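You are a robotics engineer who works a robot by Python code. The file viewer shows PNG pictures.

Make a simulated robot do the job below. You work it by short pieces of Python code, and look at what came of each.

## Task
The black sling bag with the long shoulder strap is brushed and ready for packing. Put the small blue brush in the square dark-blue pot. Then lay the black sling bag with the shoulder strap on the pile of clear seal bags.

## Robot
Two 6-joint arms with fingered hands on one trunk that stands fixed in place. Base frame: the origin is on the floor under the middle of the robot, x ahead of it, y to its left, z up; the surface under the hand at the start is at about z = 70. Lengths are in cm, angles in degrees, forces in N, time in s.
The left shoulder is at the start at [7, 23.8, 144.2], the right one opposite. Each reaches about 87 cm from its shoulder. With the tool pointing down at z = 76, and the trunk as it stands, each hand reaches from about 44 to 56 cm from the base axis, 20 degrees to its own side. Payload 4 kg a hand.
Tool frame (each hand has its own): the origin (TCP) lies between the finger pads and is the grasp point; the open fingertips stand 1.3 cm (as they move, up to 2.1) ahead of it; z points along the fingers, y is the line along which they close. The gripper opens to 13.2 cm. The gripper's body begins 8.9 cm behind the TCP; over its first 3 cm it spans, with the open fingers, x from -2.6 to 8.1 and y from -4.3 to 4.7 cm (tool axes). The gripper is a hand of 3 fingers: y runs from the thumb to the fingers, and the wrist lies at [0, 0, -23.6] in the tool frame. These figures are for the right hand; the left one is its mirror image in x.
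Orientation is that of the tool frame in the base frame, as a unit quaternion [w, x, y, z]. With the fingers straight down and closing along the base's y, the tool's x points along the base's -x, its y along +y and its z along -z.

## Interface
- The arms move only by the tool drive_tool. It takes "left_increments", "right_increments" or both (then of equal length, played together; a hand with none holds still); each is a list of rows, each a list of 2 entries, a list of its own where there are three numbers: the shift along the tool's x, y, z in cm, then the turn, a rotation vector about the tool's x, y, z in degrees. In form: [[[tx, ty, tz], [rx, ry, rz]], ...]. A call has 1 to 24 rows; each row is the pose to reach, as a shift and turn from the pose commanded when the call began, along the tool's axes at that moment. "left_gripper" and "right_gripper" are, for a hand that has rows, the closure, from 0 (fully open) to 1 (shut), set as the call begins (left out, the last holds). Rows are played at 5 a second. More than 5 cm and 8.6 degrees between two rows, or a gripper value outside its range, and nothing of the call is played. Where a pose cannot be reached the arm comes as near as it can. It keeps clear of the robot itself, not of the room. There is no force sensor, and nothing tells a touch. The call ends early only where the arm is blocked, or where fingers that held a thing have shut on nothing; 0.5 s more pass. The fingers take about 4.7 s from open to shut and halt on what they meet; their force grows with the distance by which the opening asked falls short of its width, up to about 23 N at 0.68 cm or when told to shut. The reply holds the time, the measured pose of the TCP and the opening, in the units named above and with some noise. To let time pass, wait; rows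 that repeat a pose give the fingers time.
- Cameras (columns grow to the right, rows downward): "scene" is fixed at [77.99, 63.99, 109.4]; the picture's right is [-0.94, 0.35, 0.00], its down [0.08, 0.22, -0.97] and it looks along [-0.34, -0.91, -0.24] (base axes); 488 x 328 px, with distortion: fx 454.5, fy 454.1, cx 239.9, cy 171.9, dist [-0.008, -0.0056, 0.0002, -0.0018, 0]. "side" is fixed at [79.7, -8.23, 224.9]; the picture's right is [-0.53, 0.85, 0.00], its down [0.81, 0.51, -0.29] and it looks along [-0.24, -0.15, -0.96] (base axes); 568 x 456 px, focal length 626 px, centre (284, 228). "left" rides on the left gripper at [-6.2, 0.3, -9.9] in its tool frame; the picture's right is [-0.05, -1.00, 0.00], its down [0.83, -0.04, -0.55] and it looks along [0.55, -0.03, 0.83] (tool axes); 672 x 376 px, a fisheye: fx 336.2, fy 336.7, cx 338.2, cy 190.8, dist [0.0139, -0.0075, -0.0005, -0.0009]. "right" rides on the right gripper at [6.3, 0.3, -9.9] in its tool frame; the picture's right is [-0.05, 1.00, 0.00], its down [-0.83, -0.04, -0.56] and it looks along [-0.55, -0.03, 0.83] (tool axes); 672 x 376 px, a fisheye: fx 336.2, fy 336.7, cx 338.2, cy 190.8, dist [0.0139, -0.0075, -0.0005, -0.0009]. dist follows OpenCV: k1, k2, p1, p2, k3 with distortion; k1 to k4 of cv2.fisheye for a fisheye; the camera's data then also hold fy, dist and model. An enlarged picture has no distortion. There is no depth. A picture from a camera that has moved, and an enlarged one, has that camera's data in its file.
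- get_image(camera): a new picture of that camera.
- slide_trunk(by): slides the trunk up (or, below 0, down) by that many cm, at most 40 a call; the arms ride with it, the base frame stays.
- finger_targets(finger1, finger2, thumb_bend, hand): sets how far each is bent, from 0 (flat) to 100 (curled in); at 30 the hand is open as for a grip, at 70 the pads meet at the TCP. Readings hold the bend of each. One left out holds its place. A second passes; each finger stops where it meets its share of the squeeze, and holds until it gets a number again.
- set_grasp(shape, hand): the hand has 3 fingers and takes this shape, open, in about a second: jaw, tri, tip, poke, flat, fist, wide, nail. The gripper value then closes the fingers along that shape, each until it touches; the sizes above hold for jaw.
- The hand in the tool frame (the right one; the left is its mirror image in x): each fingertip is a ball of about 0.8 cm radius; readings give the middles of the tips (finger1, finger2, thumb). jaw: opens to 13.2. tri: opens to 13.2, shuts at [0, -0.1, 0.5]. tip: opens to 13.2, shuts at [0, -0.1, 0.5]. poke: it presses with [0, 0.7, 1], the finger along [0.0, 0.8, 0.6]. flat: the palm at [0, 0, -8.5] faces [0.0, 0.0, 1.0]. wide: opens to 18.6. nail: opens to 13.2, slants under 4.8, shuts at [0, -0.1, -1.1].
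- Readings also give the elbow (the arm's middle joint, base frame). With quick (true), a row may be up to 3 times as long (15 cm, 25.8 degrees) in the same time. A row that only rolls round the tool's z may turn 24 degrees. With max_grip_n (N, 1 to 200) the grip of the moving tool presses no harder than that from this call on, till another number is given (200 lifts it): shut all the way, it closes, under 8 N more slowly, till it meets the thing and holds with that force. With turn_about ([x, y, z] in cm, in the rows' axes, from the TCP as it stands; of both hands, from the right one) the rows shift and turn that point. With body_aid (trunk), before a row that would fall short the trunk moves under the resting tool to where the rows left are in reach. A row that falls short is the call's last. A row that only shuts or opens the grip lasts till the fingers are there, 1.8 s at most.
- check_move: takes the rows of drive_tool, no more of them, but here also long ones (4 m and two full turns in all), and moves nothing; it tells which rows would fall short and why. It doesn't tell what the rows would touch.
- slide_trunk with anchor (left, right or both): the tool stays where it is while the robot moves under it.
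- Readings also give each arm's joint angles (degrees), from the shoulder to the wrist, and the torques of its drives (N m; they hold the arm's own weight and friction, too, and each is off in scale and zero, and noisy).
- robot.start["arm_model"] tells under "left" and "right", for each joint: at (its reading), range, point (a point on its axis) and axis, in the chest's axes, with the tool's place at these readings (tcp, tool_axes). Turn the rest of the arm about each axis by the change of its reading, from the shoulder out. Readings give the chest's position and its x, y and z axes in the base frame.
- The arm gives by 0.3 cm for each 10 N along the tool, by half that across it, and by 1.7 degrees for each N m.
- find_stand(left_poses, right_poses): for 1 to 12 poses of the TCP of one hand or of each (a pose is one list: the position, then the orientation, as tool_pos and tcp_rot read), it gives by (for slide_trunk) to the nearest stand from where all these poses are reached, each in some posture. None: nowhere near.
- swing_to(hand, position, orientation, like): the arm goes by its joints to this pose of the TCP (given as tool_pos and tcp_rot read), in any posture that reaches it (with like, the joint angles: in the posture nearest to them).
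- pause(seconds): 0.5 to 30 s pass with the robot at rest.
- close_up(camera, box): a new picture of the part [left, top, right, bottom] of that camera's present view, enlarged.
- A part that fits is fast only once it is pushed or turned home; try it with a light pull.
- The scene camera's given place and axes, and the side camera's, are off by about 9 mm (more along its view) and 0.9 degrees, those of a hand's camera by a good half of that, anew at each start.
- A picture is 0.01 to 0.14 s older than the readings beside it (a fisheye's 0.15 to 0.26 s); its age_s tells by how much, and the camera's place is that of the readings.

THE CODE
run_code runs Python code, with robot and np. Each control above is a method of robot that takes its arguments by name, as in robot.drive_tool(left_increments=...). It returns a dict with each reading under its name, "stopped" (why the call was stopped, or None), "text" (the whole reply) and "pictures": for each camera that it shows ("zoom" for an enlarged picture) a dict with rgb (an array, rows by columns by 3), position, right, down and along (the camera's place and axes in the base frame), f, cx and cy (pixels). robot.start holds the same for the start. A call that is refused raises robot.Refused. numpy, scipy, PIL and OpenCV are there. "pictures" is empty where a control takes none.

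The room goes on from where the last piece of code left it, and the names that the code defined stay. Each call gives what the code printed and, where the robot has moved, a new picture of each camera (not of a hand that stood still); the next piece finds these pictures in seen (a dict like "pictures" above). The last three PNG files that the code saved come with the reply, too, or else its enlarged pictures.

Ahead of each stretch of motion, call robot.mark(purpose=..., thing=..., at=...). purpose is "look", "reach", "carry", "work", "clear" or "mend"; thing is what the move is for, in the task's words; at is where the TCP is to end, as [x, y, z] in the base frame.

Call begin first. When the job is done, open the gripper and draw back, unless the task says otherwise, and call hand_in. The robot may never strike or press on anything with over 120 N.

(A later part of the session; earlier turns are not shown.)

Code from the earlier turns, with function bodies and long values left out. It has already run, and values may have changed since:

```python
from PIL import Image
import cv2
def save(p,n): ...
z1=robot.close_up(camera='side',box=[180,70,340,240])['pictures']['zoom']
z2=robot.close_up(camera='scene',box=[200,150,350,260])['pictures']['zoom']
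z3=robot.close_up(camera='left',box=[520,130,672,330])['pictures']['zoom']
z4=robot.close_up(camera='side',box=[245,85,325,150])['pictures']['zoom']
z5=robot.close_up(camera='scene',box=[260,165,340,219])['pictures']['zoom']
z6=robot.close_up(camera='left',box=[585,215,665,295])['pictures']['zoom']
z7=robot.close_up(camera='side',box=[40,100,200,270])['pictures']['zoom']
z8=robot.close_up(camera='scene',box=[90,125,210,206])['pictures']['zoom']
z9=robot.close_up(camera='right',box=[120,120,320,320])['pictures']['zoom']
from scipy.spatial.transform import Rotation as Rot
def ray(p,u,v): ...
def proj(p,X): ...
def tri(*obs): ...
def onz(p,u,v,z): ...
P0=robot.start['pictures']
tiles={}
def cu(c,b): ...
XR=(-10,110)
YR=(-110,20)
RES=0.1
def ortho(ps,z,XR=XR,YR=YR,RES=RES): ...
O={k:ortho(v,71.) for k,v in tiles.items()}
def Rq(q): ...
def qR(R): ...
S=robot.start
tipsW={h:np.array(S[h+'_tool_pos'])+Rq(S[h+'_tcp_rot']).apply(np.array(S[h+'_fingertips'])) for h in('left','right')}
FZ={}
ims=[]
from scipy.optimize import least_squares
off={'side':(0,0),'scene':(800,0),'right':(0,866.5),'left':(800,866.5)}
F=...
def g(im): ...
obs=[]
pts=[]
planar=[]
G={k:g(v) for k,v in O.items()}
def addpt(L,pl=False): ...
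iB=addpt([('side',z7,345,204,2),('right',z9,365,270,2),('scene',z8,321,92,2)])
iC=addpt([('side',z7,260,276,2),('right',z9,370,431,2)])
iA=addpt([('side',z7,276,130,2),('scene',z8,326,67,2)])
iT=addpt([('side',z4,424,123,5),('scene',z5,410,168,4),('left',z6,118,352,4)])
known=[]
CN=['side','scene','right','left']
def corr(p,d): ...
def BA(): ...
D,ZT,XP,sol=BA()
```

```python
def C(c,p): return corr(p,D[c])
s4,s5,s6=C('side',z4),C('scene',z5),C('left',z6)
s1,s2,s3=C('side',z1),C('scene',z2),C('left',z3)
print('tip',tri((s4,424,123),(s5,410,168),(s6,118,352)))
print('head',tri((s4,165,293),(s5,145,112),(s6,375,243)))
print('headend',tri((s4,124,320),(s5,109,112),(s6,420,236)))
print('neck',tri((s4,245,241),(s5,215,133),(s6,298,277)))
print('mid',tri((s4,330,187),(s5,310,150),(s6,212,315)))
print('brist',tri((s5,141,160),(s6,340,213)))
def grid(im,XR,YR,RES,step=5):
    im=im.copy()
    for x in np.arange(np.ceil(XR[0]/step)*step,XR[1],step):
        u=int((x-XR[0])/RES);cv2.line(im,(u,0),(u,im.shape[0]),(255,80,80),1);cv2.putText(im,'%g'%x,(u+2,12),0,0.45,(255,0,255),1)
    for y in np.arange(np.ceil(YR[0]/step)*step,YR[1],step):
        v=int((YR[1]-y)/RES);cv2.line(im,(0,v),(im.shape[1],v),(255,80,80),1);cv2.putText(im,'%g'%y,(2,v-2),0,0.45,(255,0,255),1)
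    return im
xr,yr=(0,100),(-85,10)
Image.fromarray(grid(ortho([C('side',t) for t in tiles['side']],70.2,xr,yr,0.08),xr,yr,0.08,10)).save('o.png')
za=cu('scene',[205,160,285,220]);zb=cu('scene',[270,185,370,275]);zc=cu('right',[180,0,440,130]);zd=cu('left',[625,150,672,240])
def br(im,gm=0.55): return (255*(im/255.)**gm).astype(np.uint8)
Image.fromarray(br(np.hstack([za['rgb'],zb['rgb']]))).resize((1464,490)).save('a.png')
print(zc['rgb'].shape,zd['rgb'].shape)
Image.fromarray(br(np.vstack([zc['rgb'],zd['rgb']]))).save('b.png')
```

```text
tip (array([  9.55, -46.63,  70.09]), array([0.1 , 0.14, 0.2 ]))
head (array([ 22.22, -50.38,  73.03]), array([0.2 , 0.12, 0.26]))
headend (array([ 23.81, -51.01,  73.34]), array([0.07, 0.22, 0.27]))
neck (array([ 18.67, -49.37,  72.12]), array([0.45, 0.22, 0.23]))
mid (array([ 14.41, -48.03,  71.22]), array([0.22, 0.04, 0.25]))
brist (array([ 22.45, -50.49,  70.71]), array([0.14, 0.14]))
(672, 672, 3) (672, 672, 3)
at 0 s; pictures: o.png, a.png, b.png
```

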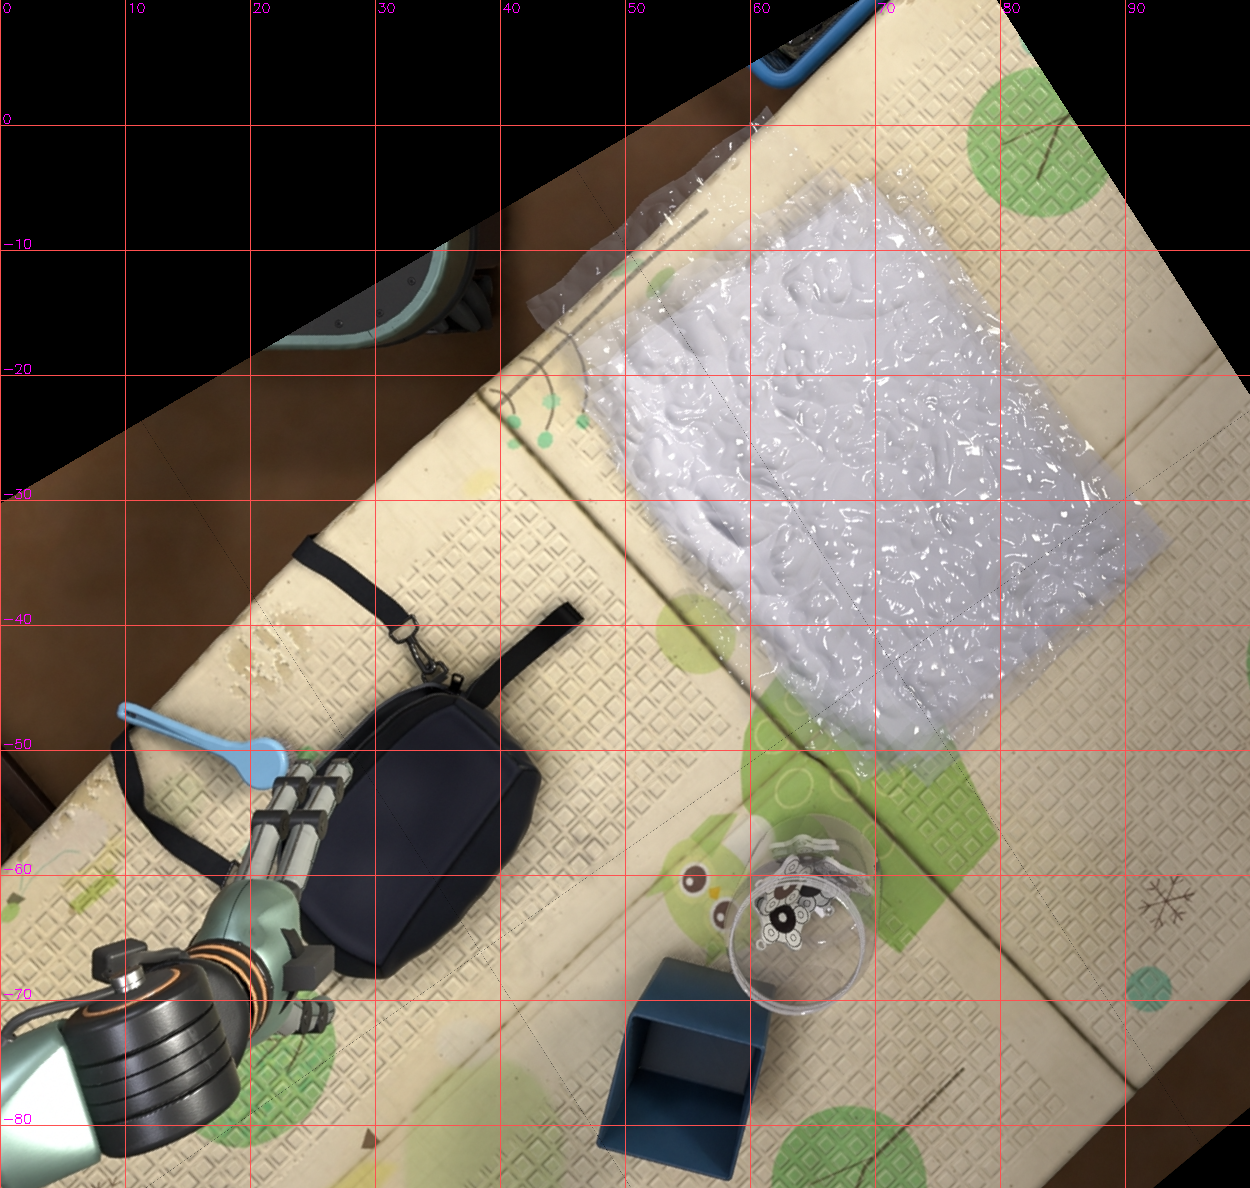

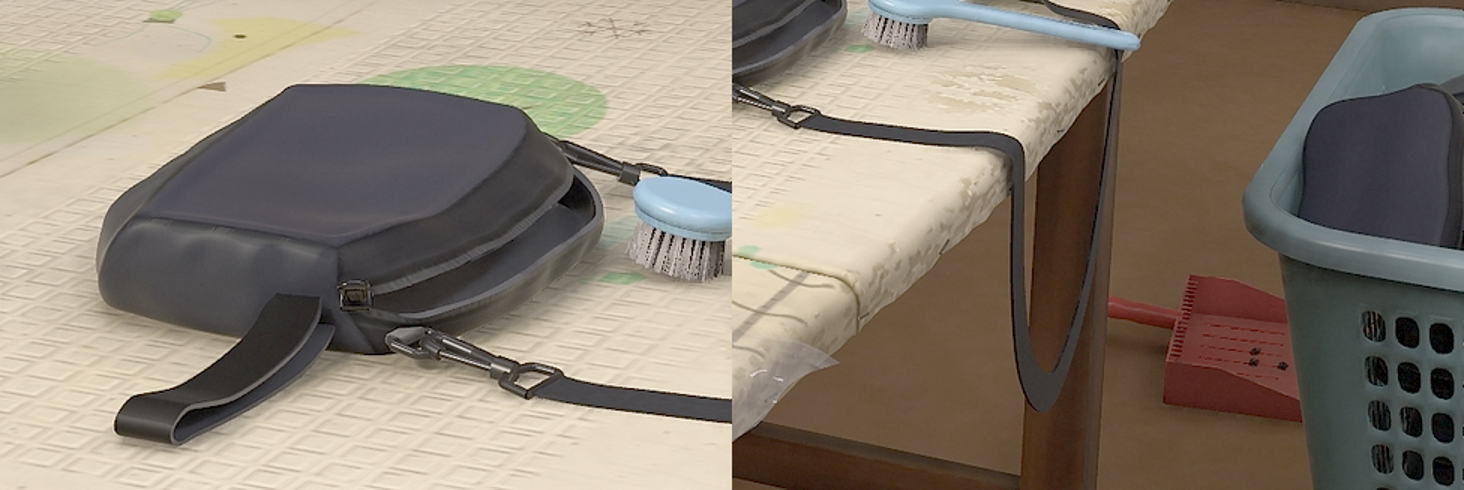

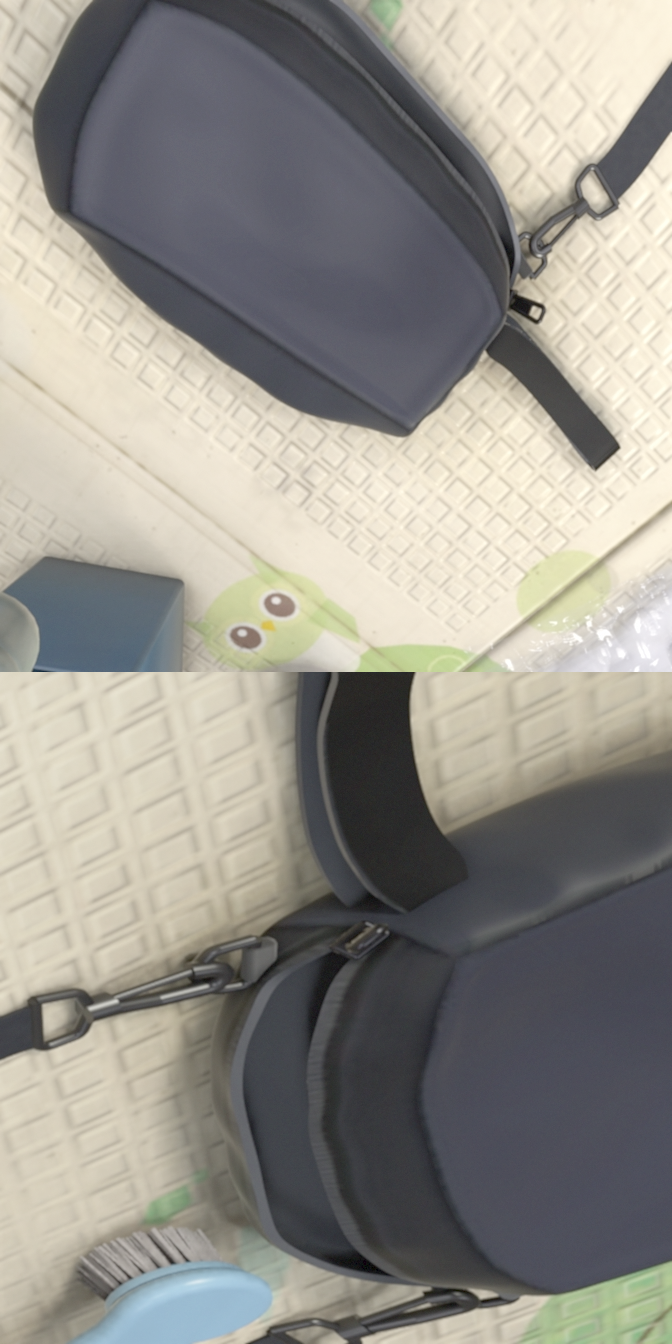

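```python
sa,sb,sc,sd=C('scene',za),C('scene',zb),C('right',zc),C('left',zd)
print('top corner NE',tri((s1,187,315),(sc,408,430),(sa,140/1.5,217/1.5)))
print('top corner SE',tri((s1,121,146),(sc,72,213),(sa,287/1.5,87/1.5)))
print('top corner NW',tri((s1,259,299),(sc,497,314),(sa,338/1.5,246/1.5),(sd,455,958-672)))
print('top corner SW',tri((sc,150,5),(sa,500/1.5,104/1.5)))
xr,yr=(12,52),(-72,-34)
ims=[]
for z in (71.5,73.5):
    ims.append(np.hstack([grid(br(ortho([p],z,xr,yr,0.05)),xr,yr,0.05,5) for p in (s1,sc)]))
Image.fromarray(np.vstack(ims)).save('o.png')
AM=S['arm_model']['right']
CH=np.array(S['chest position']);CA=np.array(S['chest axes']).T
def fk(q,dz=0):
    R=np.eye(3);t=np.zeros(3);P=[]
    for i in range(7):
        P.append(R@np.array(AM['point'][i])+t)
        a=np.array(AM['axis'][i])
        if np.linalg.norm(a)<.5: continue
        r=Rot.from_rotvec(a/np.linalg.norm(a)*np.radians(q[i]-AM['at'][i])).as_matrix();p=np.array(AM['point'][i])
        t=R@(p-r@p)+t;R=R@r
    W=lambda p:CA@p+CH+[0,0,dz]
    return W(R@np.array(AM['tcp'])+t)-[0,0,.4],CA@R@np.array(AM['tool_axes']).T,np.array([W(p) for p in P])
IDX=[0,1,3,4,5,6];RG=np.array(AM['range'])[IDX]
def ik(p,R,q0,dz=0):
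    def f(x):
        q=np.insert(x,2,0);a,b,_=fk(q,dz)
        return np.r_[a-p,20*(Rot.from_matrix(b)*R.inv()).as_rotvec()]
    s=least_squares(f,np.clip(np.array(q0)[IDX],RG[:,0]+.01,RG[:,1]-.01),bounds=(RG[:,0],RG[:,1]))
    return np.insert(s.x,2,0),np.linalg.norm(s.fun)
print(fk(S['right_joint angles']))
```

```text
top corner NE (array([ 42.66, -50.46,  74.05]), array([0.11, 0.16, 0.06]))
top corner SE (array([ 31.7 , -65.72,  74.1 ]), array([0.14, 0.04, 0.12]))
top corner NW (array([ 37.29, -45.62,  73.77]), array([0.19, 0.08, 0.12, 0.07]))
top corner SW (array([ 24.89, -60.26,  74.22]), array([0.28, 0.28]))
(array([ 37.17, -49.76, 103.88]), array([[-1., -0.,  0.],
       [-0.,  1.,  0.],
       [-0.,  0., -1.]]), array([[  7.1 , -16.94, 144.23],
       [  7.1 , -23.92, 144.23],
       [  6.73, -33.5 , 143.41],
       [  8.6 , -55.83, 140.25],
       [ 18.18, -55.83, 135.9 ],
       [ 37.15, -49.77, 127.92],
       [ 37.16, -49.76, 122.42]]))
at 0 s; pictures: o.png
```

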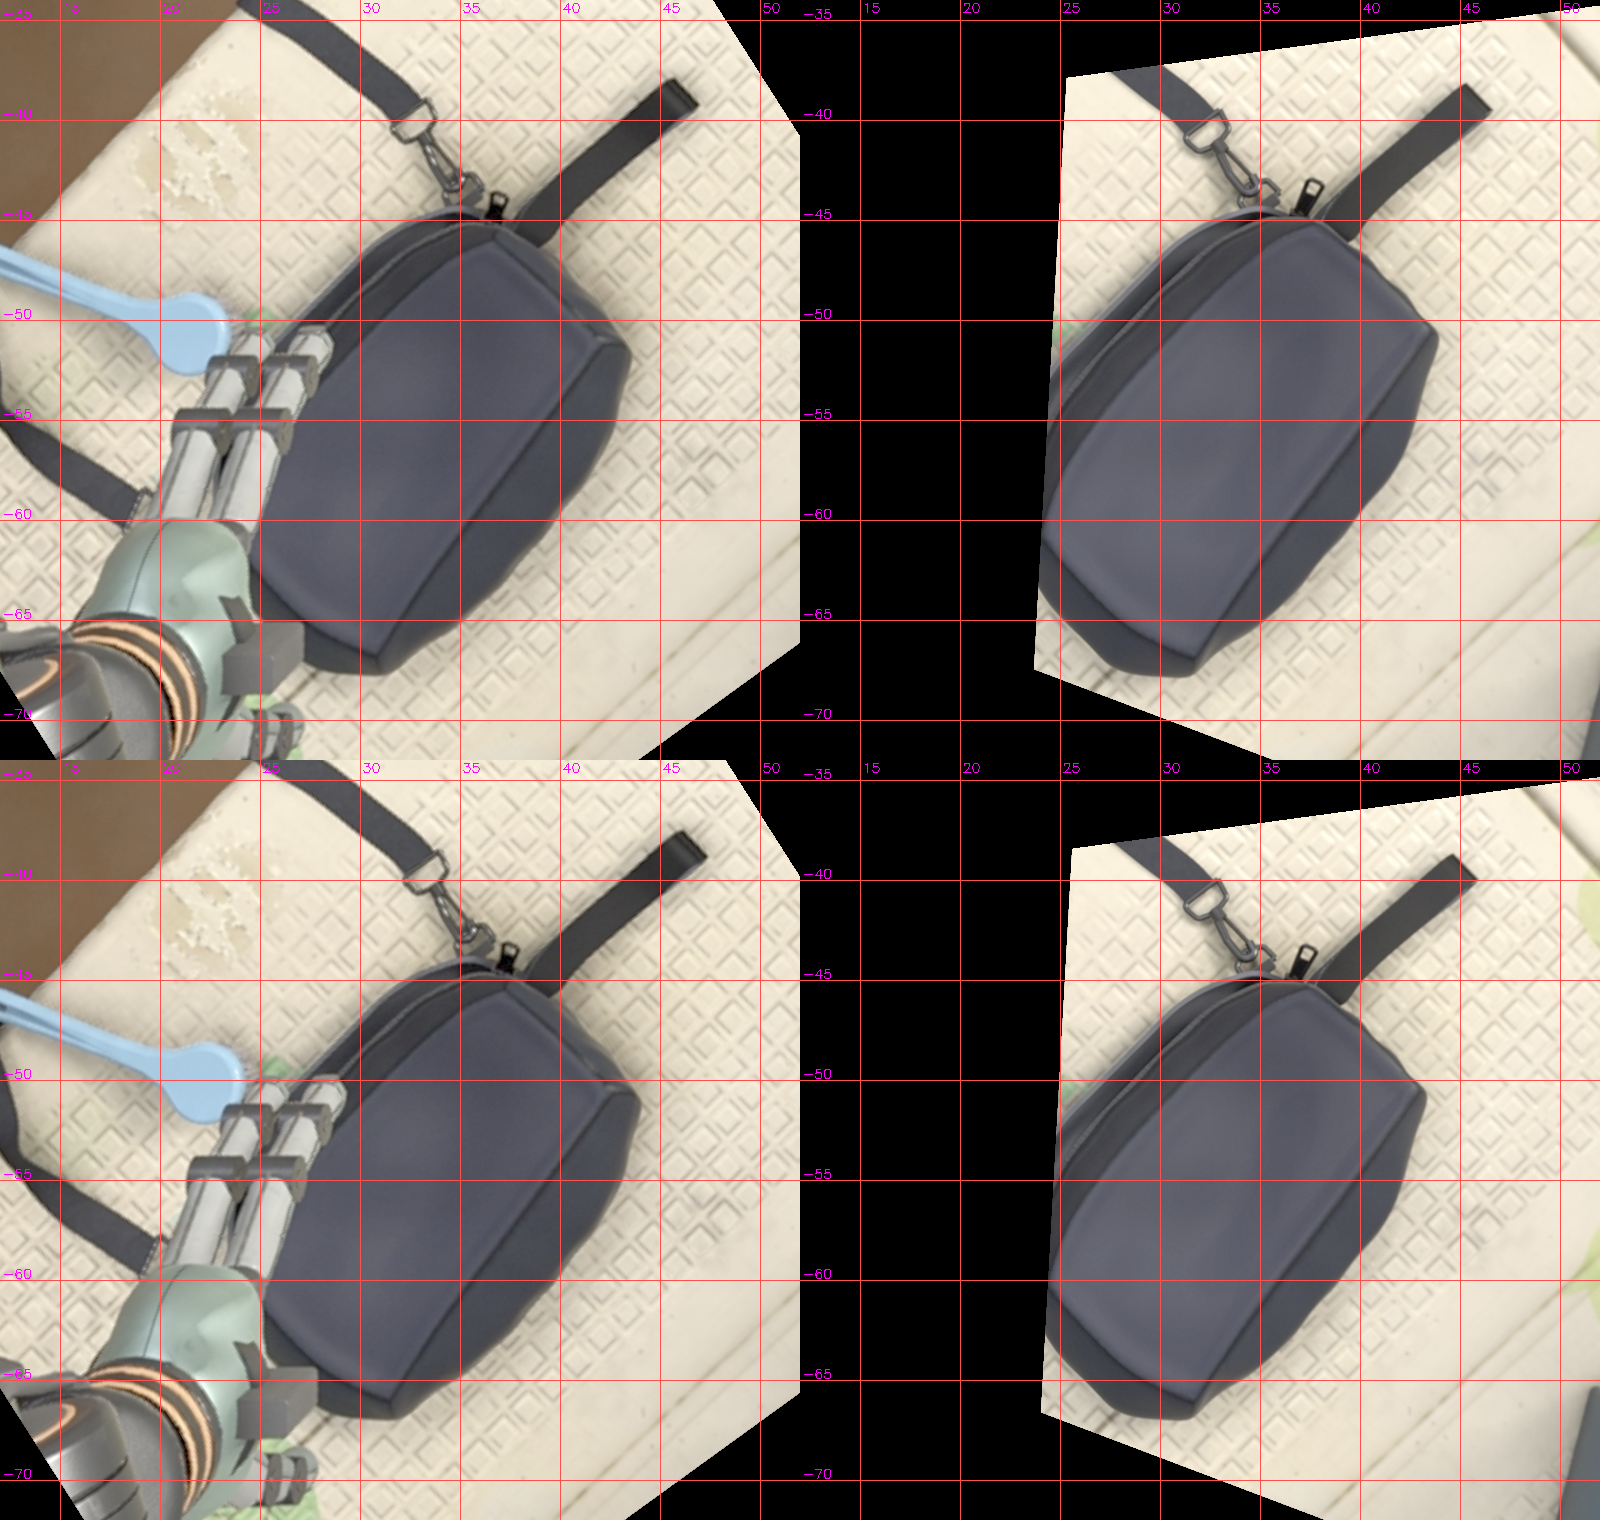

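```python
def RT(head,tilt):
    # -x of the tool points along heading; z leans toward the heading by tilt
    return Rot.from_euler('z',head,degrees=True)*Rot.from_euler('y',-tilt,degrees=True)*Rq([0,0,1,0])
q0=S['right_joint angles']
for dz in (0,-10,-15,-20,-25):
    print('dz',dz);q=q0
    for n,p,R in [('pre',[17,-48.9,84],RT(-17,5)),('grasp',[17,-48.9,71.8],RT(-17,5)),('lift',[20,-50,88],RT(-22,10)),('mid',[38,-60,95],RT(-40,35)),('over',[56.4,-72,95],RT(-59,55)),('in',[57,-73,81.5],RT(-59,55)),('bagpre',[32,-55,88],RT(52,15)),('bag',[32,-55,71],RT(52,15)),('bagup',[50,-40,105],RT(45,15)),('pile',[70,-30,73],RT(35,15))]:
        q,e=ik(np.array(p),R,q,dz);print('  ',n,q,round(e,2),fk(q,dz)[2][3])
```

```text
dz 0
   pre [ -55.66   60.26    0.    102.64 -137.31   37.8   127.  ] 0.0 [ -4.32 -51.76 132.78]
   grasp [ -31.62   33.28    0.     72.46 -138.55   39.4    93.67] 0.0 [ -4.39 -41.51 119.84]
   lift [ -66.     78.89    0.    108.69 -150.3    29.08  162.71] 0.4 [  2.69 -55.38 138.98]
   mid [ -38.79   69.8     0.    100.67 -160.92   41.22  172.  ] 0.09 [  2.51 -54.   133.72]
   over [  21.41   40.25    0.     42.59 -164.     29.47  129.36] 4.87 [ 18.83 -44.63 122.55]
   in [  35.05   32.34    0.      5.14 -164.      1.15  118.06] 7.81 [ 25.11 -41.06 123.78]
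   bagpre [  32.82   44.73    0.      2.   -117.35   76.72  -30.11] 7.15 [ 21.97 -46.48 126.72]
   bag [  16.36   33.24    0.     10.76 -109.7    46.56  -28.34] 0.91 [ 17.54 -41.49 119.35]
   bagup [  11.33   41.25    0.     97.42 -127.91   95.17   51.96] 0.0 [ 14.78 -45.06 121.19]
   pile [  41.77    6.01    0.     10.76 -160.81   29.81   38.57] 10.1 [ 30.58 -27.27 122.45]
dz -10
   pre [ -66.     86.45    0.    118.04 -144.66   44.93  162.96] 5.28 [  6.52 -55.91 130.68]
   grasp [ -50.23   52.76    0.     98.02 -137.3    40.55  118.52] 0.0 [ -5.88 -49.44 119.52]
   lift [ -60.05   87.59    0.    123.13 -147.1    56.62  172.  ] 7.37 [  7.45 -55.95 130.96]
   mid [ -32.95   82.69    0.    108.65 -146.78   59.84  172.  ] 4.91 [  7.41 -55.71 129.18]
   over [  12.58   49.66    0.     68.51 -164.     49.86  141.49] 3.74 [ 14.55 -48.35 114.63]
   in [  43.07   35.02    0.      2.   -164.      3.77  113.54] 4.03 [ 27.22 -42.31 117.1 ]
   bagpre [  42.66   50.47    0.      2.   -125.51   92.9   -27.31] 10.55 [ 23.14 -48.64 121.26]
   bag [  27.46   40.12    0.      2.   -113.02   64.05  -31.92] 4.2 [ 21.07 -44.57 113.86]
   bagup [  19.46   47.81    0.    103.6  -119.02  105.46   59.61] 0.0 [ 17.11 -47.67 114.93]
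   pile [  49.43    7.25    0.     10.76 -161.77   42.37   39.54] 4.72 [ 33.21 -27.96 115.82]
dz -15
   pre [ -62.47   90.02    0.    126.89 -144.44   60.39  169.43] 8.32 [  8.51 -55.97 126.58]
   grasp [ -66.     75.42    0.    108.03 -141.61   30.32  146.68] 0.1 [  0.96 -54.94 123.21]
   lift [ -52.5    88.39    0.    130.59 -141.66   72.75  172.  ] 9.89 [  8.23 -55.96 126.31]
   mid [ -27.23   86.96    0.    112.19 -140.58   69.8   172.  ] 6.67 [  9.   -55.93 126.35]
   over [  11.77   53.62    0.     75.84 -164.     56.84  144.89] 2.9 [ 13.92 -49.73 111.23]
   in [  22.89   41.04    0.     42.42 -164.     30.5   128.72] 4.61 [ 19.27 -44.97 108.12]
   bagpre [-36.07  90.01   0.    84.2  -66.95  57.55  18.93] 4.85 [  9.54 -55.97 127.47]
   bag [ -21.54   55.36    0.     73.99 -101.14   55.33   13.77] 0.0 [  3.21 -50.29 111.18]
   bagup [  25.81   49.08    0.    104.59 -115.73  111.67   62.39] 0.0 [ 18.95 -48.14 111.63]
   pile [  53.83    7.87    0.     10.76 -162.48   49.87   40.2 ] 2.59 [ 34.51 -28.3  112.91]
dz -20
   pre [ -54.2    90.03    0.    134.34 -138.28   76.33  168.87] 10.7 [  8.88 -55.97 121.81]
   grasp [ -66.     83.16    0.    114.4  -143.11   39.68  157.34] 3.78 [  4.85 -55.75 119.94]
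   lift [ -43.41   89.29    0.    136.87 -134.22   86.36  172.  ] 11.83 [  9.02 -55.97 121.88]
   mid [ -19.51   90.01    0.    114.35 -133.35   78.79  169.91] 7.97 [  9.94 -55.97 123.24]
   over [  12.75   56.86    0.     81.14 -164.     63.08  146.58] 2.02 [ 13.9  -50.76 107.8 ]
   in [  17.16   45.83    0.     57.59 -164.     41.97  135.55] 4.16 [ 16.56 -46.91 103.77]
   bagpre [-26.53  90.01   0.    83.07 -69.54  71.01  21.89] 6.58 [  9.8  -55.97 122.9 ]
   bag [-32.95  69.13   0.    83.84 -89.7   48.5   20.25] 0.0 [  3.42 -53.87 113.02]
   bagup [-21.82 131.49   0.   104.16 -42.98  47.1   50.67] 0.0 [ 17.79 -47.93 142.83]
   pile [ -66.    147.      0.     90.23 -107.53  -16.43  133.23] 18.18 [ 32.89 -41.37 132.43]
dz -25
   pre [ -44.43   90.03    0.    140.86 -130.56   90.03  168.8 ] 12.54 [  9.27 -55.97 117.15]
   grasp [ -65.79   90.01    0.    123.29 -146.86   52.58  169.88] 7.06 [  8.35 -55.97 116.5 ]
   lift [ -31.91   90.05    0.    141.72 -124.17   97.96  171.53] 13.26 [  9.67 -55.97 117.67]
   mid [  -7.91   90.01    0.    113.49 -124.98   88.1   161.77] 8.7 [ 10.08 -55.97 118.83]
   over [  15.77   59.04    0.     84.65 -164.     69.07  146.13] 1.22 [ 14.48 -51.41 104.18]
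   in [  14.8    50.03    0.     67.26 -164.     50.24  140.05] 3.47 [ 15.27 -48.49 100.09]
   bagpre [-16.79  90.     0.    82.8  -72.09  83.13  25.16] 7.76 [  9.98 -55.97 118.37]
   bag [-48.67  90.     0.    87.28 -64.31  37.29  16.01] 1.38 [  9.1  -55.97 116.98]
   bagup [-16.4  133.74   0.   102.34 -39.    53.45  49.29] 0.0 [ 16.24 -47.08 139.65]
   pile [ -66.    147.      0.     87.25 -114.24  -19.89  140.72] 15.43 [ 32.89 -41.37 127.43]
at 0 s; pictures: none, as the robot has not moved
```

```python
def marg(q): x=np.array(q)[IDX];return np.minimum(x-RG[:,0],RG[:,1]-x).min()
for dz in (-10,-15,-20):
  for tilt in (50,60,70):
    for head in (-50,-40,-30,-15):
        q,e=ik(np.array([57,-72.5,83]),RT(head,tilt),[10,45,0,50,-120,40,100],dz)
        print(dz,tilt,head,q,round(e,2))
```

```text
-10 50 -50 [  29.68   37.06    0.     27.81 -164.     21.06  117.22] 1.83
-10 50 -40 [  25.09   37.85    0.     32.69 -158.03   18.86  108.04] 0.0
-10 50 -30 [  26.84   39.92    0.     26.59 -117.72   17.51   61.77] 0.0
-10 50 -15 [ 35.25  42.08   0.    10.75 -82.21  28.19  11.2 ] 1.1
-10 60 -50 [  42.04   31.38    0.      2.   -104.1   -11.14   48.3 ] 0.79
-10 60 -40 [  25.09   36.18    0.     26.25 -164.      2.79  112.82] 0.77
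-10 60 -30 [ 24.57  38.13   0.    23.9  -58.63   8.94   3.56] 0.0
-10 60 -15 [ 31.17  41.     0.    10.75 -53.44  27.63 -13.41] 1.44
-10 70 -50 [  33.69   29.74    0.     10.76 -113.74  -20.22   60.95] 0.09
-10 70 -40 [  31.25   32.63    0.     10.76 -150.47  -17.67   95.1 ] 0.03
-10 70 -30 [  21.09   35.46    0.     25.   -164.    -13.26  110.38] 1.31
-10 70 -15 [ 27.97  39.5    0.    10.75 -29.56  30.68 -33.82] 2.41
-15 50 -50 [  19.63   42.12    0.     49.88 -164.     35.31  126.32] 1.68
-15 50 -40 [  16.9    42.88    0.     50.83 -159.7    30.04  117.89] 0.0
-15 50 -30 [  16.22   45.41    0.     47.66 -135.7    25.66   90.75] 0.0
-15 50 -15 [ 22.59  47.14   0.    33.99 -95.99  30.75  39.  ] 0.0
-15 60 -50 [  16.5    42.49    0.     48.67 -164.     23.85  126.91] 3.66
-15 60 -40 [  13.65   42.49    0.     49.46 -164.     17.36  122.87] 1.29
-15 60 -30 [  11.88   43.86    0.     48.11 -137.83   11.49   93.82] 0.0
-15 60 -15 [ 19.07  45.87   0.    32.37 -66.42  24.44  11.97] 0.0
-15 70 -50 [ 15.88  34.44   0.    46.78 -50.39 -24.07   4.71] 0.0
-15 70 -40 [ 12.31  38.02   0.    47.14 -54.42 -12.47   9.45] 0.0
-15 70 -30 [  11.87   40.92    0.     42.83 -158.05   -4.04  111.88] 0.0
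-15 70 -15 [ 25.41  42.77   0.    17.25 -33.8   32.11 -25.65] 0.0
-20 50 -50 [  16.     46.37    0.     61.49 -164.     44.32  131.52] 1.15
-20 50 -40 [  12.86   48.22    0.     61.91 -157.36   37.91  122.36] 0.0
-20 50 -30 [  11.17   51.2     0.     59.32 -138.5    32.05  101.81] 0.0
-20 50 -15 [  14.42   53.15    0.     49.4  -103.43   32.78   57.94] 0.0
-20 60 -50 [  11.27   47.99    0.     62.44 -164.     34.61  134.12] 3.33
-20 60 -40 [   8.23   48.3     0.     62.49 -164.     26.71  130.29] 1.16
-20 60 -30 [   5.73   50.09    0.     60.93 -149.45   18.48  113.77] 0.0
-20 60 -15 [  9.01  52.37   0.    49.93 -81.48  21.22  39.11] 0.0
-20 70 -50 [  10.13   47.85    0.     58.49 -164.     22.66  132.56] 5.65
-20 70 -40 [   8.06   47.41    0.     56.59 -164.     12.63  128.4 ] 3.28
-20 70 -30 [   5.15   47.66    0.     56.35 -164.      4.54  125.99] 0.78
-20 70 -15 [  8.27  49.57   0.    45.58 -39.17  18.39  -4.22] 0.0
at 0 s; pictures: none, as the robot has not moved
```

```python
from scipy.interpolate import CubicSpline, PchipInterpolator
from scipy.spatial.transform import Slerp
CMD=[np.array(S['right_tool_pos']),Rq([0,0,1,0])]
LAST=S
def path(wps,n=None,v=3.2,w=6.5,start=None):
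    st=start or CMD
    P=np.array([st[0]]+[np.array(a,float) for a,b in wps]);Rs=[st[1]]+[b for a,b in wps]
    rv=np.array([(st[1].inv()*r).as_rotvec() for r in Rs])
    d=[max(np.linalg.norm(P[i+1]-P[i])/v,np.degrees((Rs[i].inv()*Rs[i+1]).magnitude())/w,1e-3) for i in range(len(wps))]
    s=np.r_[0,np.cumsum(d)]
    n=n or int(np.ceil(s[-1]*1.15))+1
    t=(np.arange(n)+.5)/n;sp=np.minimum(1,np.minimum(t,1-t)/0.2*0.75+0.25);u=np.cumsum(sp)/sp.sum()*s[-1]
    f=PchipInterpolator(s,np.hstack([P,rv]))(u)
    return [(a[:3],st[1]*Rot.from_rotvec(a[3:])) for a in f]
def rows(ps): return [[CMD[1].inv().apply(p-CMD[0]).tolist(),np.degrees((CMD[1].inv()*R).as_rotvec()).tolist()] for p,R in ps]
def show(r):
    for k in('t','stopped','right_tool_pos','right_tcp_rot','right_gripper_width','right_bend','right_fingertips','right_joint angles','right_joint torques','chest position'): print(k,r.get(k))
def go(ps,**kw):
    global LAST
    r=robot.drive_tool(right_increments=rows(ps),**kw);LAST=r
    if r['stopped']: print(r['text']);CMD[:]=[np.array(r['right_tool_pos']),Rq(r['right_tcp_rot'])]
    else: CMD[:]=list(ps[-1])
    show(r);print('cmd',CMD[0]);return r
def sim(ps,dz=None,q=None):
    q=LAST['right_joint angles'] if q is None else q
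    dz=LAST['chest position'][2]-CH[2] if dz is None else dz
    for p,R in ps:
        q,e=ik(p,R,q,dz);print(p,q,round(e,2))
    return q
Rg=RT(-17,5)
ps=path([([21.4,-50.2,80.5],Rg)],n=12)
sim(ps)
c=robot.check_move(right_increments=rows(ps));print(c['text'])
```

```text
[ 36.7  -49.79 103.11] [ -27.87   87.11    0.    106.64 -101.41   64.02  109.25] 0.0
[ 35.58 -49.82 101.46] [ -33.47   90.01    0.    106.77 -101.07   57.87  111.88] 0.12
[ 34.03 -49.86  99.16] [ -38.31   90.01    0.    106.8  -103.48   53.03  114.95] 0.17
[ 32.47 -49.9   96.86] [ -43.29   90.01    0.    106.72 -106.28   47.74  118.37] 0.04
[ 30.92 -49.94  94.57] [ -40.53   80.04    0.    105.98 -113.52   52.23  117.24] 0.0
[ 29.36 -49.98  92.27] [ -40.17   73.52    0.    104.7  -118.57   53.16  116.63] 0.0
[ 27.81 -50.03  89.97] [ -40.11   67.73    0.    102.96 -122.86   53.12  115.73] 0.0
[ 26.26 -50.07  87.68] [ -40.04   62.36    0.    100.75 -126.57   52.42  114.51] 0.0
[ 24.7  -50.11  85.38] [ -39.87   57.37    0.     98.07 -129.74   51.17  113.02] 0.0
[ 23.15 -50.15  83.08] [ -39.53   52.71    0.     94.92 -132.37   49.4   111.31] 0.0
[ 22.03 -50.18  81.43] [ -39.17   49.57    0.     92.35 -133.92   47.85  109.94] 0.0
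[ 21.4 -50.2  80.5] [ -38.91   47.88    0.     90.78 -134.67   46.87  109.11] 0.0
right hand would fall short: row 2, 3 (row 2: the arm can't take that pose from this posture; short by 1.0 cm and 1.0 degrees; another posture of the arm reaches the last pose; with body_aid the robot looks for a place from which the rows are in reach)
right fingertips at the last pose, as now bent (base frame): [[22.2, -42.7, 80.1], [24.5, -43.4, 80.3], [19.0, -57.3, 80.3]]
at 0 s; pictures: scene, side
```

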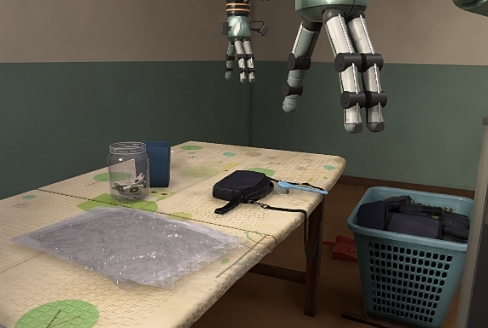

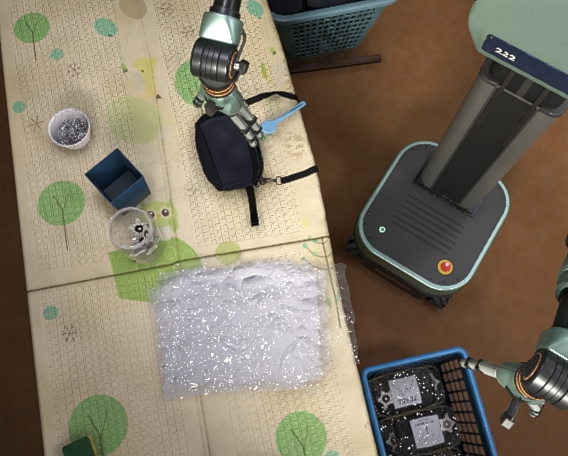

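```python
ps=path([([29.5,-48,91],RT(-9,1)),([21.4,-50.2,80.5],Rg)],n=12)
sim(ps)
c=robot.check_move(right_increments=rows(ps));print(c['text']);print({k:v for k,v in c.items() if k not in('text','pictures')})
if 'short' not in c['text']:
    robot.mark(purpose='reach',thing='small blue brush',at=[22.1,-50.4,72.8])
    go(ps,right_gripper=0.5)
```

```text
[ 36.8  -49.48 103.03] [ -23.5    81.33    0.    106.69 -105.24   69.97  108.26] 0.0
[ 35.83 -49.05 101.26] [ -25.03   78.73    0.    107.13 -108.32   69.32  109.84] 0.0
[ 34.45 -48.59  98.83] [ -27.05   74.96    0.    107.29 -112.56   68.39  111.49] 0.0
[ 33.02 -48.27  96.43] [ -28.96   71.13    0.    106.96 -116.62   67.29  112.58] 0.0
[ 31.54 -48.08  94.08] [ -30.72   67.29    0.    106.15 -120.43   65.95  113.15] 0.0
[ 30.02 -48.    91.76] [ -32.31   63.5     0.    104.87 -123.95   64.35  113.28] 0.0
[ 28.45 -48.05  89.49] [ -33.8    59.89    0.    103.16 -127.08   62.29  113.08] 0.0
[ 26.82 -48.3   87.25] [ -35.36   56.7     0.    101.   -129.75   59.38  112.69] 0.0
[ 25.14 -48.74  85.05] [ -36.83   53.74    0.     98.34 -131.94   55.82  112.01] 0.0
[ 23.41 -49.35  82.89] [ -38.02   50.93    0.     95.12 -133.6    51.8   110.94] 0.0
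[ 22.13 -49.87  81.36] [ -38.65   48.97    0.     92.44 -134.39   48.69  109.86] 0.0
[ 21.4 -50.2  80.5] [ -38.91   47.88    0.     90.78 -134.67   46.87  109.11] 0.0
every row is in reach
right fingertips at the last pose, as now bent (base frame): [[22.2, -42.7, 80.1], [24.5, -43.4, 80.3], [19.0, -57.3, 80.3]]
{'stopped': None, 'every row is in reach': '', 'right fingertips at the last pose, as now bent (base frame)': [[22.2, -42.7, 80.1], [24.5, -43.4, 80.3], [19.0, -57.3, 80.3]]}
t 3.6
stopped None
right_tool_pos [20.94, -50.14, 80.86]
right_tcp_rot [0.042, 0.147, 0.988, -0.006]
right_gripper_width 6.56
right_bend [50.0, 50.0, 50.0]
right_fingertips [[1.19, 4.09, 0.53], [-1.19, 3.99, 0.52], [-0.04, -4.2, 0.36]]
right_joint angles [-40.0, 48.5, 0.0, 91.2, -134.3, 46.0, 109.4]
right_joint torques [-1.23, 8.33, -0.89, 3.24, 0.22, -0.2, -0.07]
chest position [0.25, -0.08, 144.17]
cmd [ 21.4 -50.2  80.5]
at 4 s; pictures: scene, right, side
```

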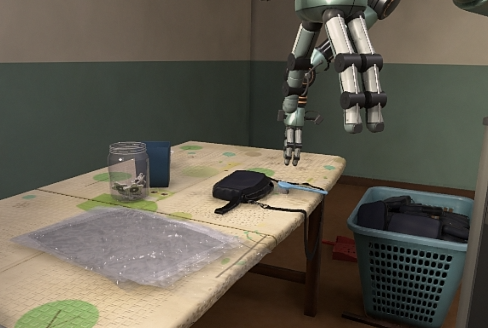

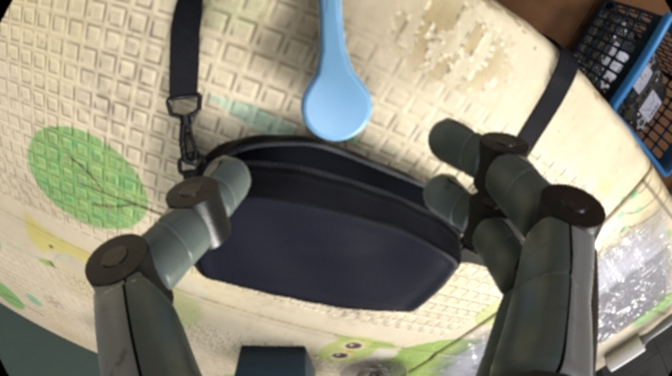

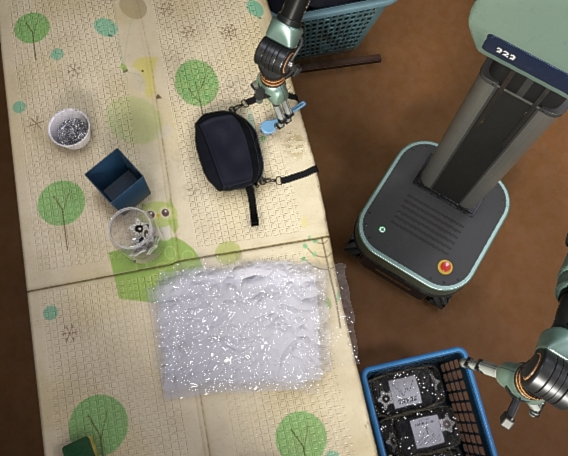

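```python
r=robot.get_image(camera='right');print(r['text'])
h1=cu('right',[240,0,440,200]);h2=cu('side',[225,80,315,150]);h3=cu('scene',[250,140,340,205])
print(h1['position'],seen['right']['position'])
c1,c2,c3=C('right',h1),C('side',h2),C('scene',h3)
Hc=np.array([22.05,-50.4,72.75]);ax=np.array([.956*np.cos(.227),-.29*np.cos(.227),np.sin(.227)]);ay=np.array([.29,.956,0])
circ=np.array([Hc+2*(np.cos(a)*ax+np.sin(a)*ay) for a in np.linspace(0,2*np.pi,24)])
tw=np.array(LAST['right_tool_pos'])+Rq(LAST['right_tcp_rot']).apply(LAST['right_fingertips'])
for c,n in((c1,'a'),(c2,'b'),(c3,'c')):
    im=br(c['rgb'],.8).copy()
    for q in proj(c,np.vstack([circ,tw])): cv2.circle(im,(int(q[0]),int(q[1])),2,(255,0,0),-1)
    Image.fromarray(im).save(n+'.png')
```

```text
taken
[ 14.47 -47.76  90.13] [ 14.47 -47.76  90.13]
at 4 s; pictures: a.png, b.png, c.png
```

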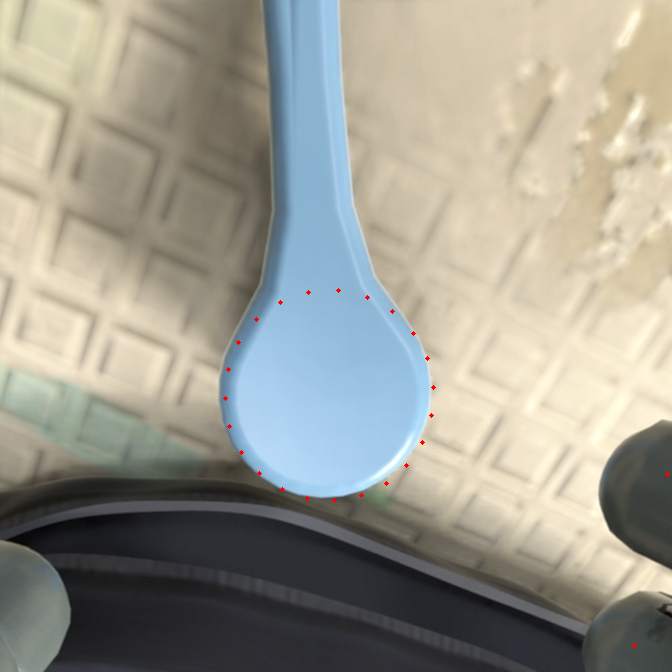

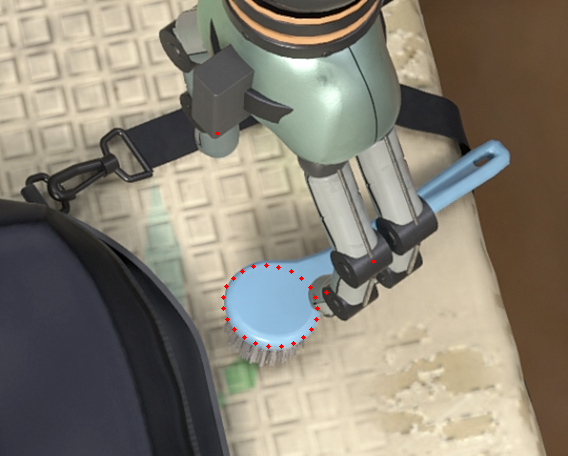

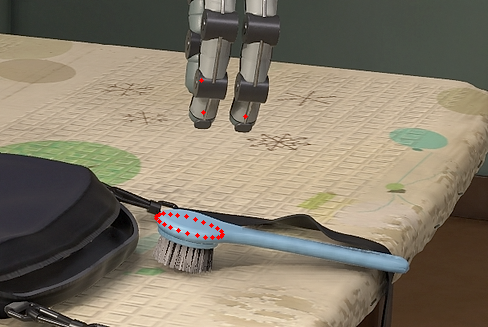

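```python
def sync(): CMD[0]=np.array(LAST['right_tool_pos'])
sync()
Rg=RT(-17,9)
ps=path([([21.95,-50.4,72.95],Rg)],n=6)
print(robot.check_move(right_increments=rows(ps))['text'])
go(ps,right_gripper=0.54)
e=np.array(LAST['right_tool_pos'])-[21.95,-50.4,72.95];print(e)
if np.abs(e).max()<0.35:
    sync();go([(np.array([21.95,-50.4,72.95]),Rg)]*3,right_gripper=1.0,max_grip_n=10)
h3=cu('scene',[250,150,340,215])
```

```text
every row is in reach
right fingertips at the last pose, as now bent (base frame): [[22.3, -46.2, 72.1], [24.5, -46.9, 72.5], [21.0, -54.4, 72.4]]
t 5.2
stopped None
right_tool_pos [22.25, -50.28, 73.05]
right_tcp_rot [0.077, 0.145, 0.986, -0.012]
right_gripper_width 6.07
right_bend [52.0, 52.0, 51.0]
right_fingertips [[1.21, 3.89, 0.52], [-1.22, 3.81, 0.58], [-0.01, -4.01, 0.4]]
right_joint angles [-26.7, 34.0, 0.0, 70.8, -138.6, 39.1, 93.0]
right_joint torques [-1.1, 8.4, -1.03, 3.34, 0.09, -0.23, -0.11]
chest position [0.27, -0.06, 144.17]
cmd [ 21.95 -50.4   72.95]
[0.3  0.12 0.1 ]
t 6.3
stopped None
right_tool_pos [21.82, -50.5, 72.81]
right_tcp_rot [0.077, 0.145, 0.986, -0.012]
right_gripper_width 3.67
right_bend [59.0, 59.0, 59.0]
right_fingertips [[1.17, 2.71, 0.55], [-1.25, 2.73, 0.48], [0.04, -2.84, 0.4]]
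right_joint angles [-26.9, 34.2, 0.0, 70.4, -138.0, 38.7, 92.6]
right_joint torques [-1.04, 8.44, -0.93, 3.3, 0.15, -0.2, -0.07]
chest position [0.25, -0.06, 144.17]
cmd [ 21.95 -50.4   72.95]
at 6 s; pictures: scene, right, side, 057_zoom.png
```

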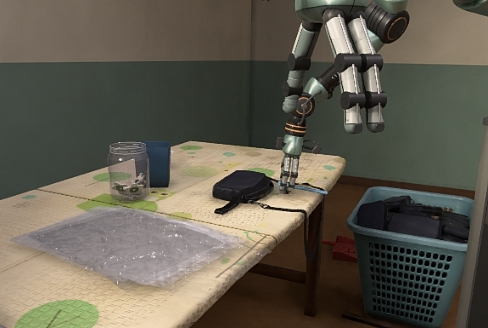

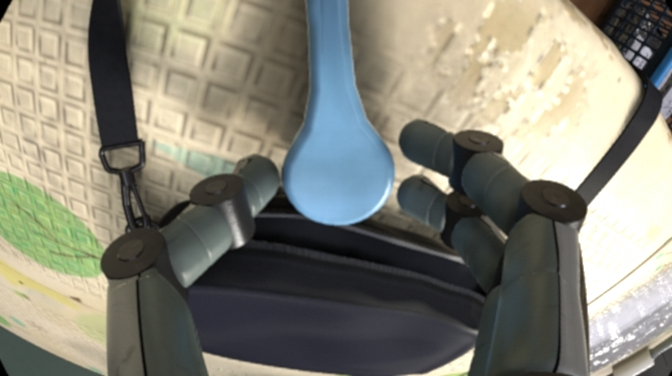

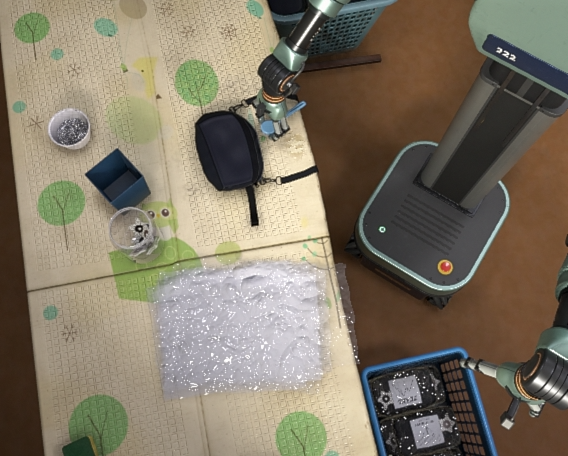

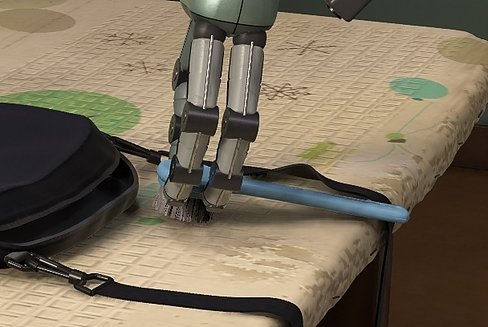

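```python
import time;time.sleep(1)
h1=cu('right',[220,60,460,280])
PC=(XP[iA]+XP[iC])/2;print(PC)
q=LAST['right_joint angles']
ps=path([([22.3,-50.5,78],RT(-17,9)),([32,-56,92],RT(-19,25)),([50,-67,105],RT(-22,52))])
q=sim(ps)
for dz in(-12,-15,-18):
  for hd in(-15,-20,-25):
    for z in(98,84):
        print(dz,hd,z,ik(np.array([PC[0]+.7,PC[1]-.2,z]),RT(hd,65),[10,45,0,40,-70,20,30],dz))
```

```text
[ 56.39 -72.06  82.61]
[ 21.97 -50.41  74.03] [ -29.39   36.04    0.     74.87 -138.39   39.92   96.16] 0.0
[ 22.07 -50.43  75.68] [ -32.04   38.55    0.     79.39 -138.34   41.05   99.79] 0.0
[ 22.28 -50.49  77.8 ] [ -35.23   42.16    0.     84.65 -137.9    42.13  104.36] 0.0
[ 22.85 -50.75  80.26] [ -38.75   47.05    0.     89.95 -137.09   42.13  109.91] 0.0
[ 24.05 -51.41  82.79] [ -42.22   52.97    0.     94.31 -136.58   40.    116.48] 0.0
[ 25.71 -52.34  85.2 ] [ -45.65   59.59    0.     97.53 -137.17   36.15  124.38] 0.0
[ 27.64 -53.46  87.49] [ -49.34   66.97    0.     99.75 -139.88   31.13  134.73] 0.0
[ 29.68 -54.64  89.64] [ -54.07   75.73    0.    101.14 -147.02   25.38  150.56] 0.0
[ 31.64 -55.79  91.64] [ -58.91   84.73    0.    101.46 -159.75   21.35  172.  ] 0.34
[ 33.5  -56.88  93.5 ] [ -56.32   85.07    0.    100.71 -159.66   22.16  172.  ] 1.16
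[ 35.42 -58.02  95.3 ] [ -53.67   85.34    0.     99.75 -159.71   22.68  172.  ] 1.77
[ 37.42 -59.23  97.03] [ -50.98   85.51    0.     98.51 -159.93   22.74  172.  ] 2.15
[ 39.5  -60.49  98.69] [ -48.27   85.53    0.     96.95 -160.38   22.22  172.  ] 2.29
[ 41.66 -61.81 100.26] [ -45.54   85.34    0.     95.09 -161.11   21.14  172.  ] 2.18
[ 43.89 -63.19 101.73] [ -42.7    84.82    0.     93.   -162.24   19.61  172.  ] 1.79
[ 46.06 -64.54 103.01] [ -39.8    83.86    0.     90.92 -163.84   18.    172.  ] 1.18
[ 47.83 -65.64 103.96] [ -37.06   82.69    0.     89.13 -164.     16.69  170.52] 0.57
[ 49.15 -66.46 104.61] [ -33.82   80.24    0.     87.76 -164.     16.21  167.3 ] 0.09
[ 50. -67. 105.] [ -29.7    76.94    0.     86.32 -159.09   16.52  158.23] 0.0
-12 -15 98 (array([ -1.93,  61.92,   0.  ,  64.14, -81.56,  13.81,  53.92]), np.float64(2.6882360395407585e-14))
-12 -15 84 (array([ 30.71,  41.95,   0.  ,  10.75, -43.68,  31.76, -21.22]), np.float64(0.2554957453788848))
-12 -20 98 (array([  -3.23,   61.66,    0.  ,   68.1 , -116.8 ,   11.76,   91.43]), np.float64(1.2113496236396119e-12))
-12 -20 84 (array([ 20.93,  41.72,   0.  ,  26.45, -42.76,  20.13, -12.65]), np.float64(5.739209511100382e-13))
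-12 -25 98 (array([  -3.33,   60.73,    0.  ,   71.22, -147.45,   14.98,  123.13]), np.float64(6.164458439246656e-12))
-12 -25 84 (array([ 16.77,  41.09,   0.  ,  34.4 , -45.06,  10.83,  -5.81]), np.float64(2.083263117178976e-13))
-15 -15 98 (array([ -5.97,  67.56,   0.  ,  68.7 , -86.53,  12.42,  65.84]), np.float64(1.0707378380777849e-11))
-15 -15 84 (array([ 15.97,  45.84,   0.  ,  34.87, -51.29,  22.68,  -0.36]), np.float64(1.860281567673733e-13))
-15 -20 98 (array([  -7.02,   67.44,    0.  ,   72.47, -124.46,   12.06,  105.99]), np.float64(2.9441863387730484e-14))
-15 -20 84 (array([ 12.17,  45.47,   0.  ,  41.9 , -58.01,  13.99,  10.69]), np.float64(3.084007925086973e-14))
-15 -25 98 (array([  -6.67,   66.42,    0.  ,   75.47, -149.9 ,   16.69,  132.24]), np.float64(2.0532798573283117e-10))
-15 -25 84 (array([ 10.2 ,  44.7 ,   0.  ,  46.74, -82.61,   7.1 ,  37.96]), np.float64(1.4206614193491044e-10))
-18 -15 98 (array([-11.09,  74.5 ,   0.  ,  72.47, -88.42,  10.06,  76.08]), np.float64(6.454999815209299e-13))
-18 -15 84 (array([  9.41,  49.77,   0.  ,  46.2 , -59.96,  18.59,  15.57]), np.float64(1.4220650646126542e-13))
-18 -20 98 (array([ -11.96,   74.64,    0.  ,   76.11, -131.64,   11.3 ,  121.68]), np.float64(5.4106447799156794e-14))
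-18 -20 84 (array([  6.9 ,  49.37,   0.  ,  51.48, -76.97,  11.49,  35.75]), np.float64(1.416421243229474e-10))
-18 -25 98 (array([ -10.92,   73.39,    0.  ,   79.02, -152.27,   17.38,  142.75]), np.float64(3.1612138490074136e-14))
-18 -25 84 (array([   5.67,   48.54,    0.  ,   55.42, -119.7 ,    8.1 ,   80.45]), np.float64(2.537661177408801e-14))
at 6 s; pictures: 059_zoom.png
```

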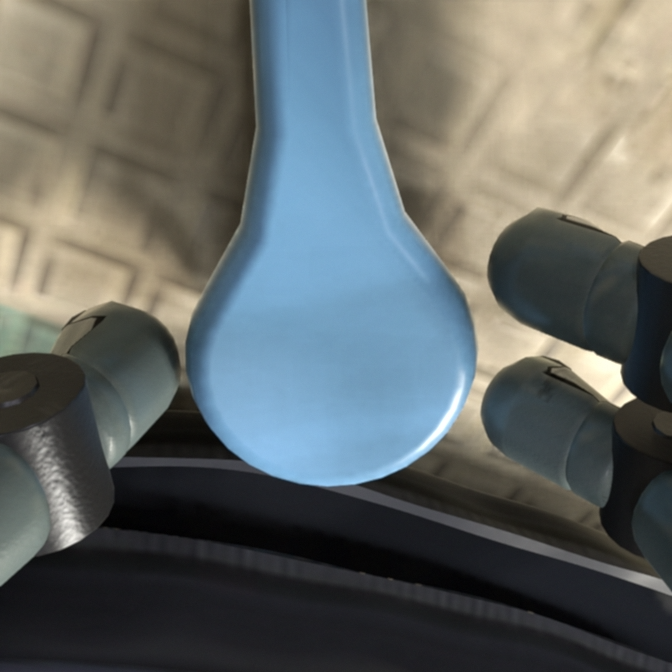

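```python
LAST=robot.pause(seconds=0.5);print(LAST['text'])
h1=cu('right',[220,60,460,280])
```

```text
t: 6.8
left_tool_pos: [54.49, 23.62, 103.96]
left_tcp_rot: [0.0, 0.0, 1.0, 0.0]
left_gripper_width: 13.16
left_shape: jaw
left_bend: [30.0, 30.0, 30.0]
left_fingertips: [[-1.22, 7.42, 0.45], [1.23, 7.42, 0.49], [0.05, -7.53, 0.42]]
left_joint angles: [27.5, 0.0, 0.0, 87.5, -0.1, -114.9, 90.0]
left_joint torques: [12.91, 0.1, -0.64, 4.61, -0.13, 0.09, 0.05]
left_elbow: [24.4, 23.54, 117.09]
right_tool_pos: [21.81, -50.51, 72.81]
right_tcp_rot: [0.077, 0.145, 0.986, -0.012]
right_gripper_width: 3.51
right_shape: jaw
right_bend: [59.0, 60.0, 60.0]
right_fingertips: [[1.16, 2.59, 0.58], [-1.22, 2.48, 0.51], [-0.08, -2.64, 0.39]]
right_joint angles: [-26.9, 34.2, 0.0, 70.4, -138.0, 38.7, 92.6]
right_joint torques: [-0.4, 7.86, -0.81, 2.71, 0.13, -0.24, -0.14]
right_elbow: [-2.21, -41.63, 118.96]
trunk travel left (down, up): [-88.7, 5.3]
chest position: [0.25, -0.06, 144.16]
chest axes: [[1.0, 0.0, -0.0016], [0.0, 1.0, 0.0008], [0.0016, -0.0008, 1.0]]
at 7 s; pictures: scene, side, 061_zoom.png
```

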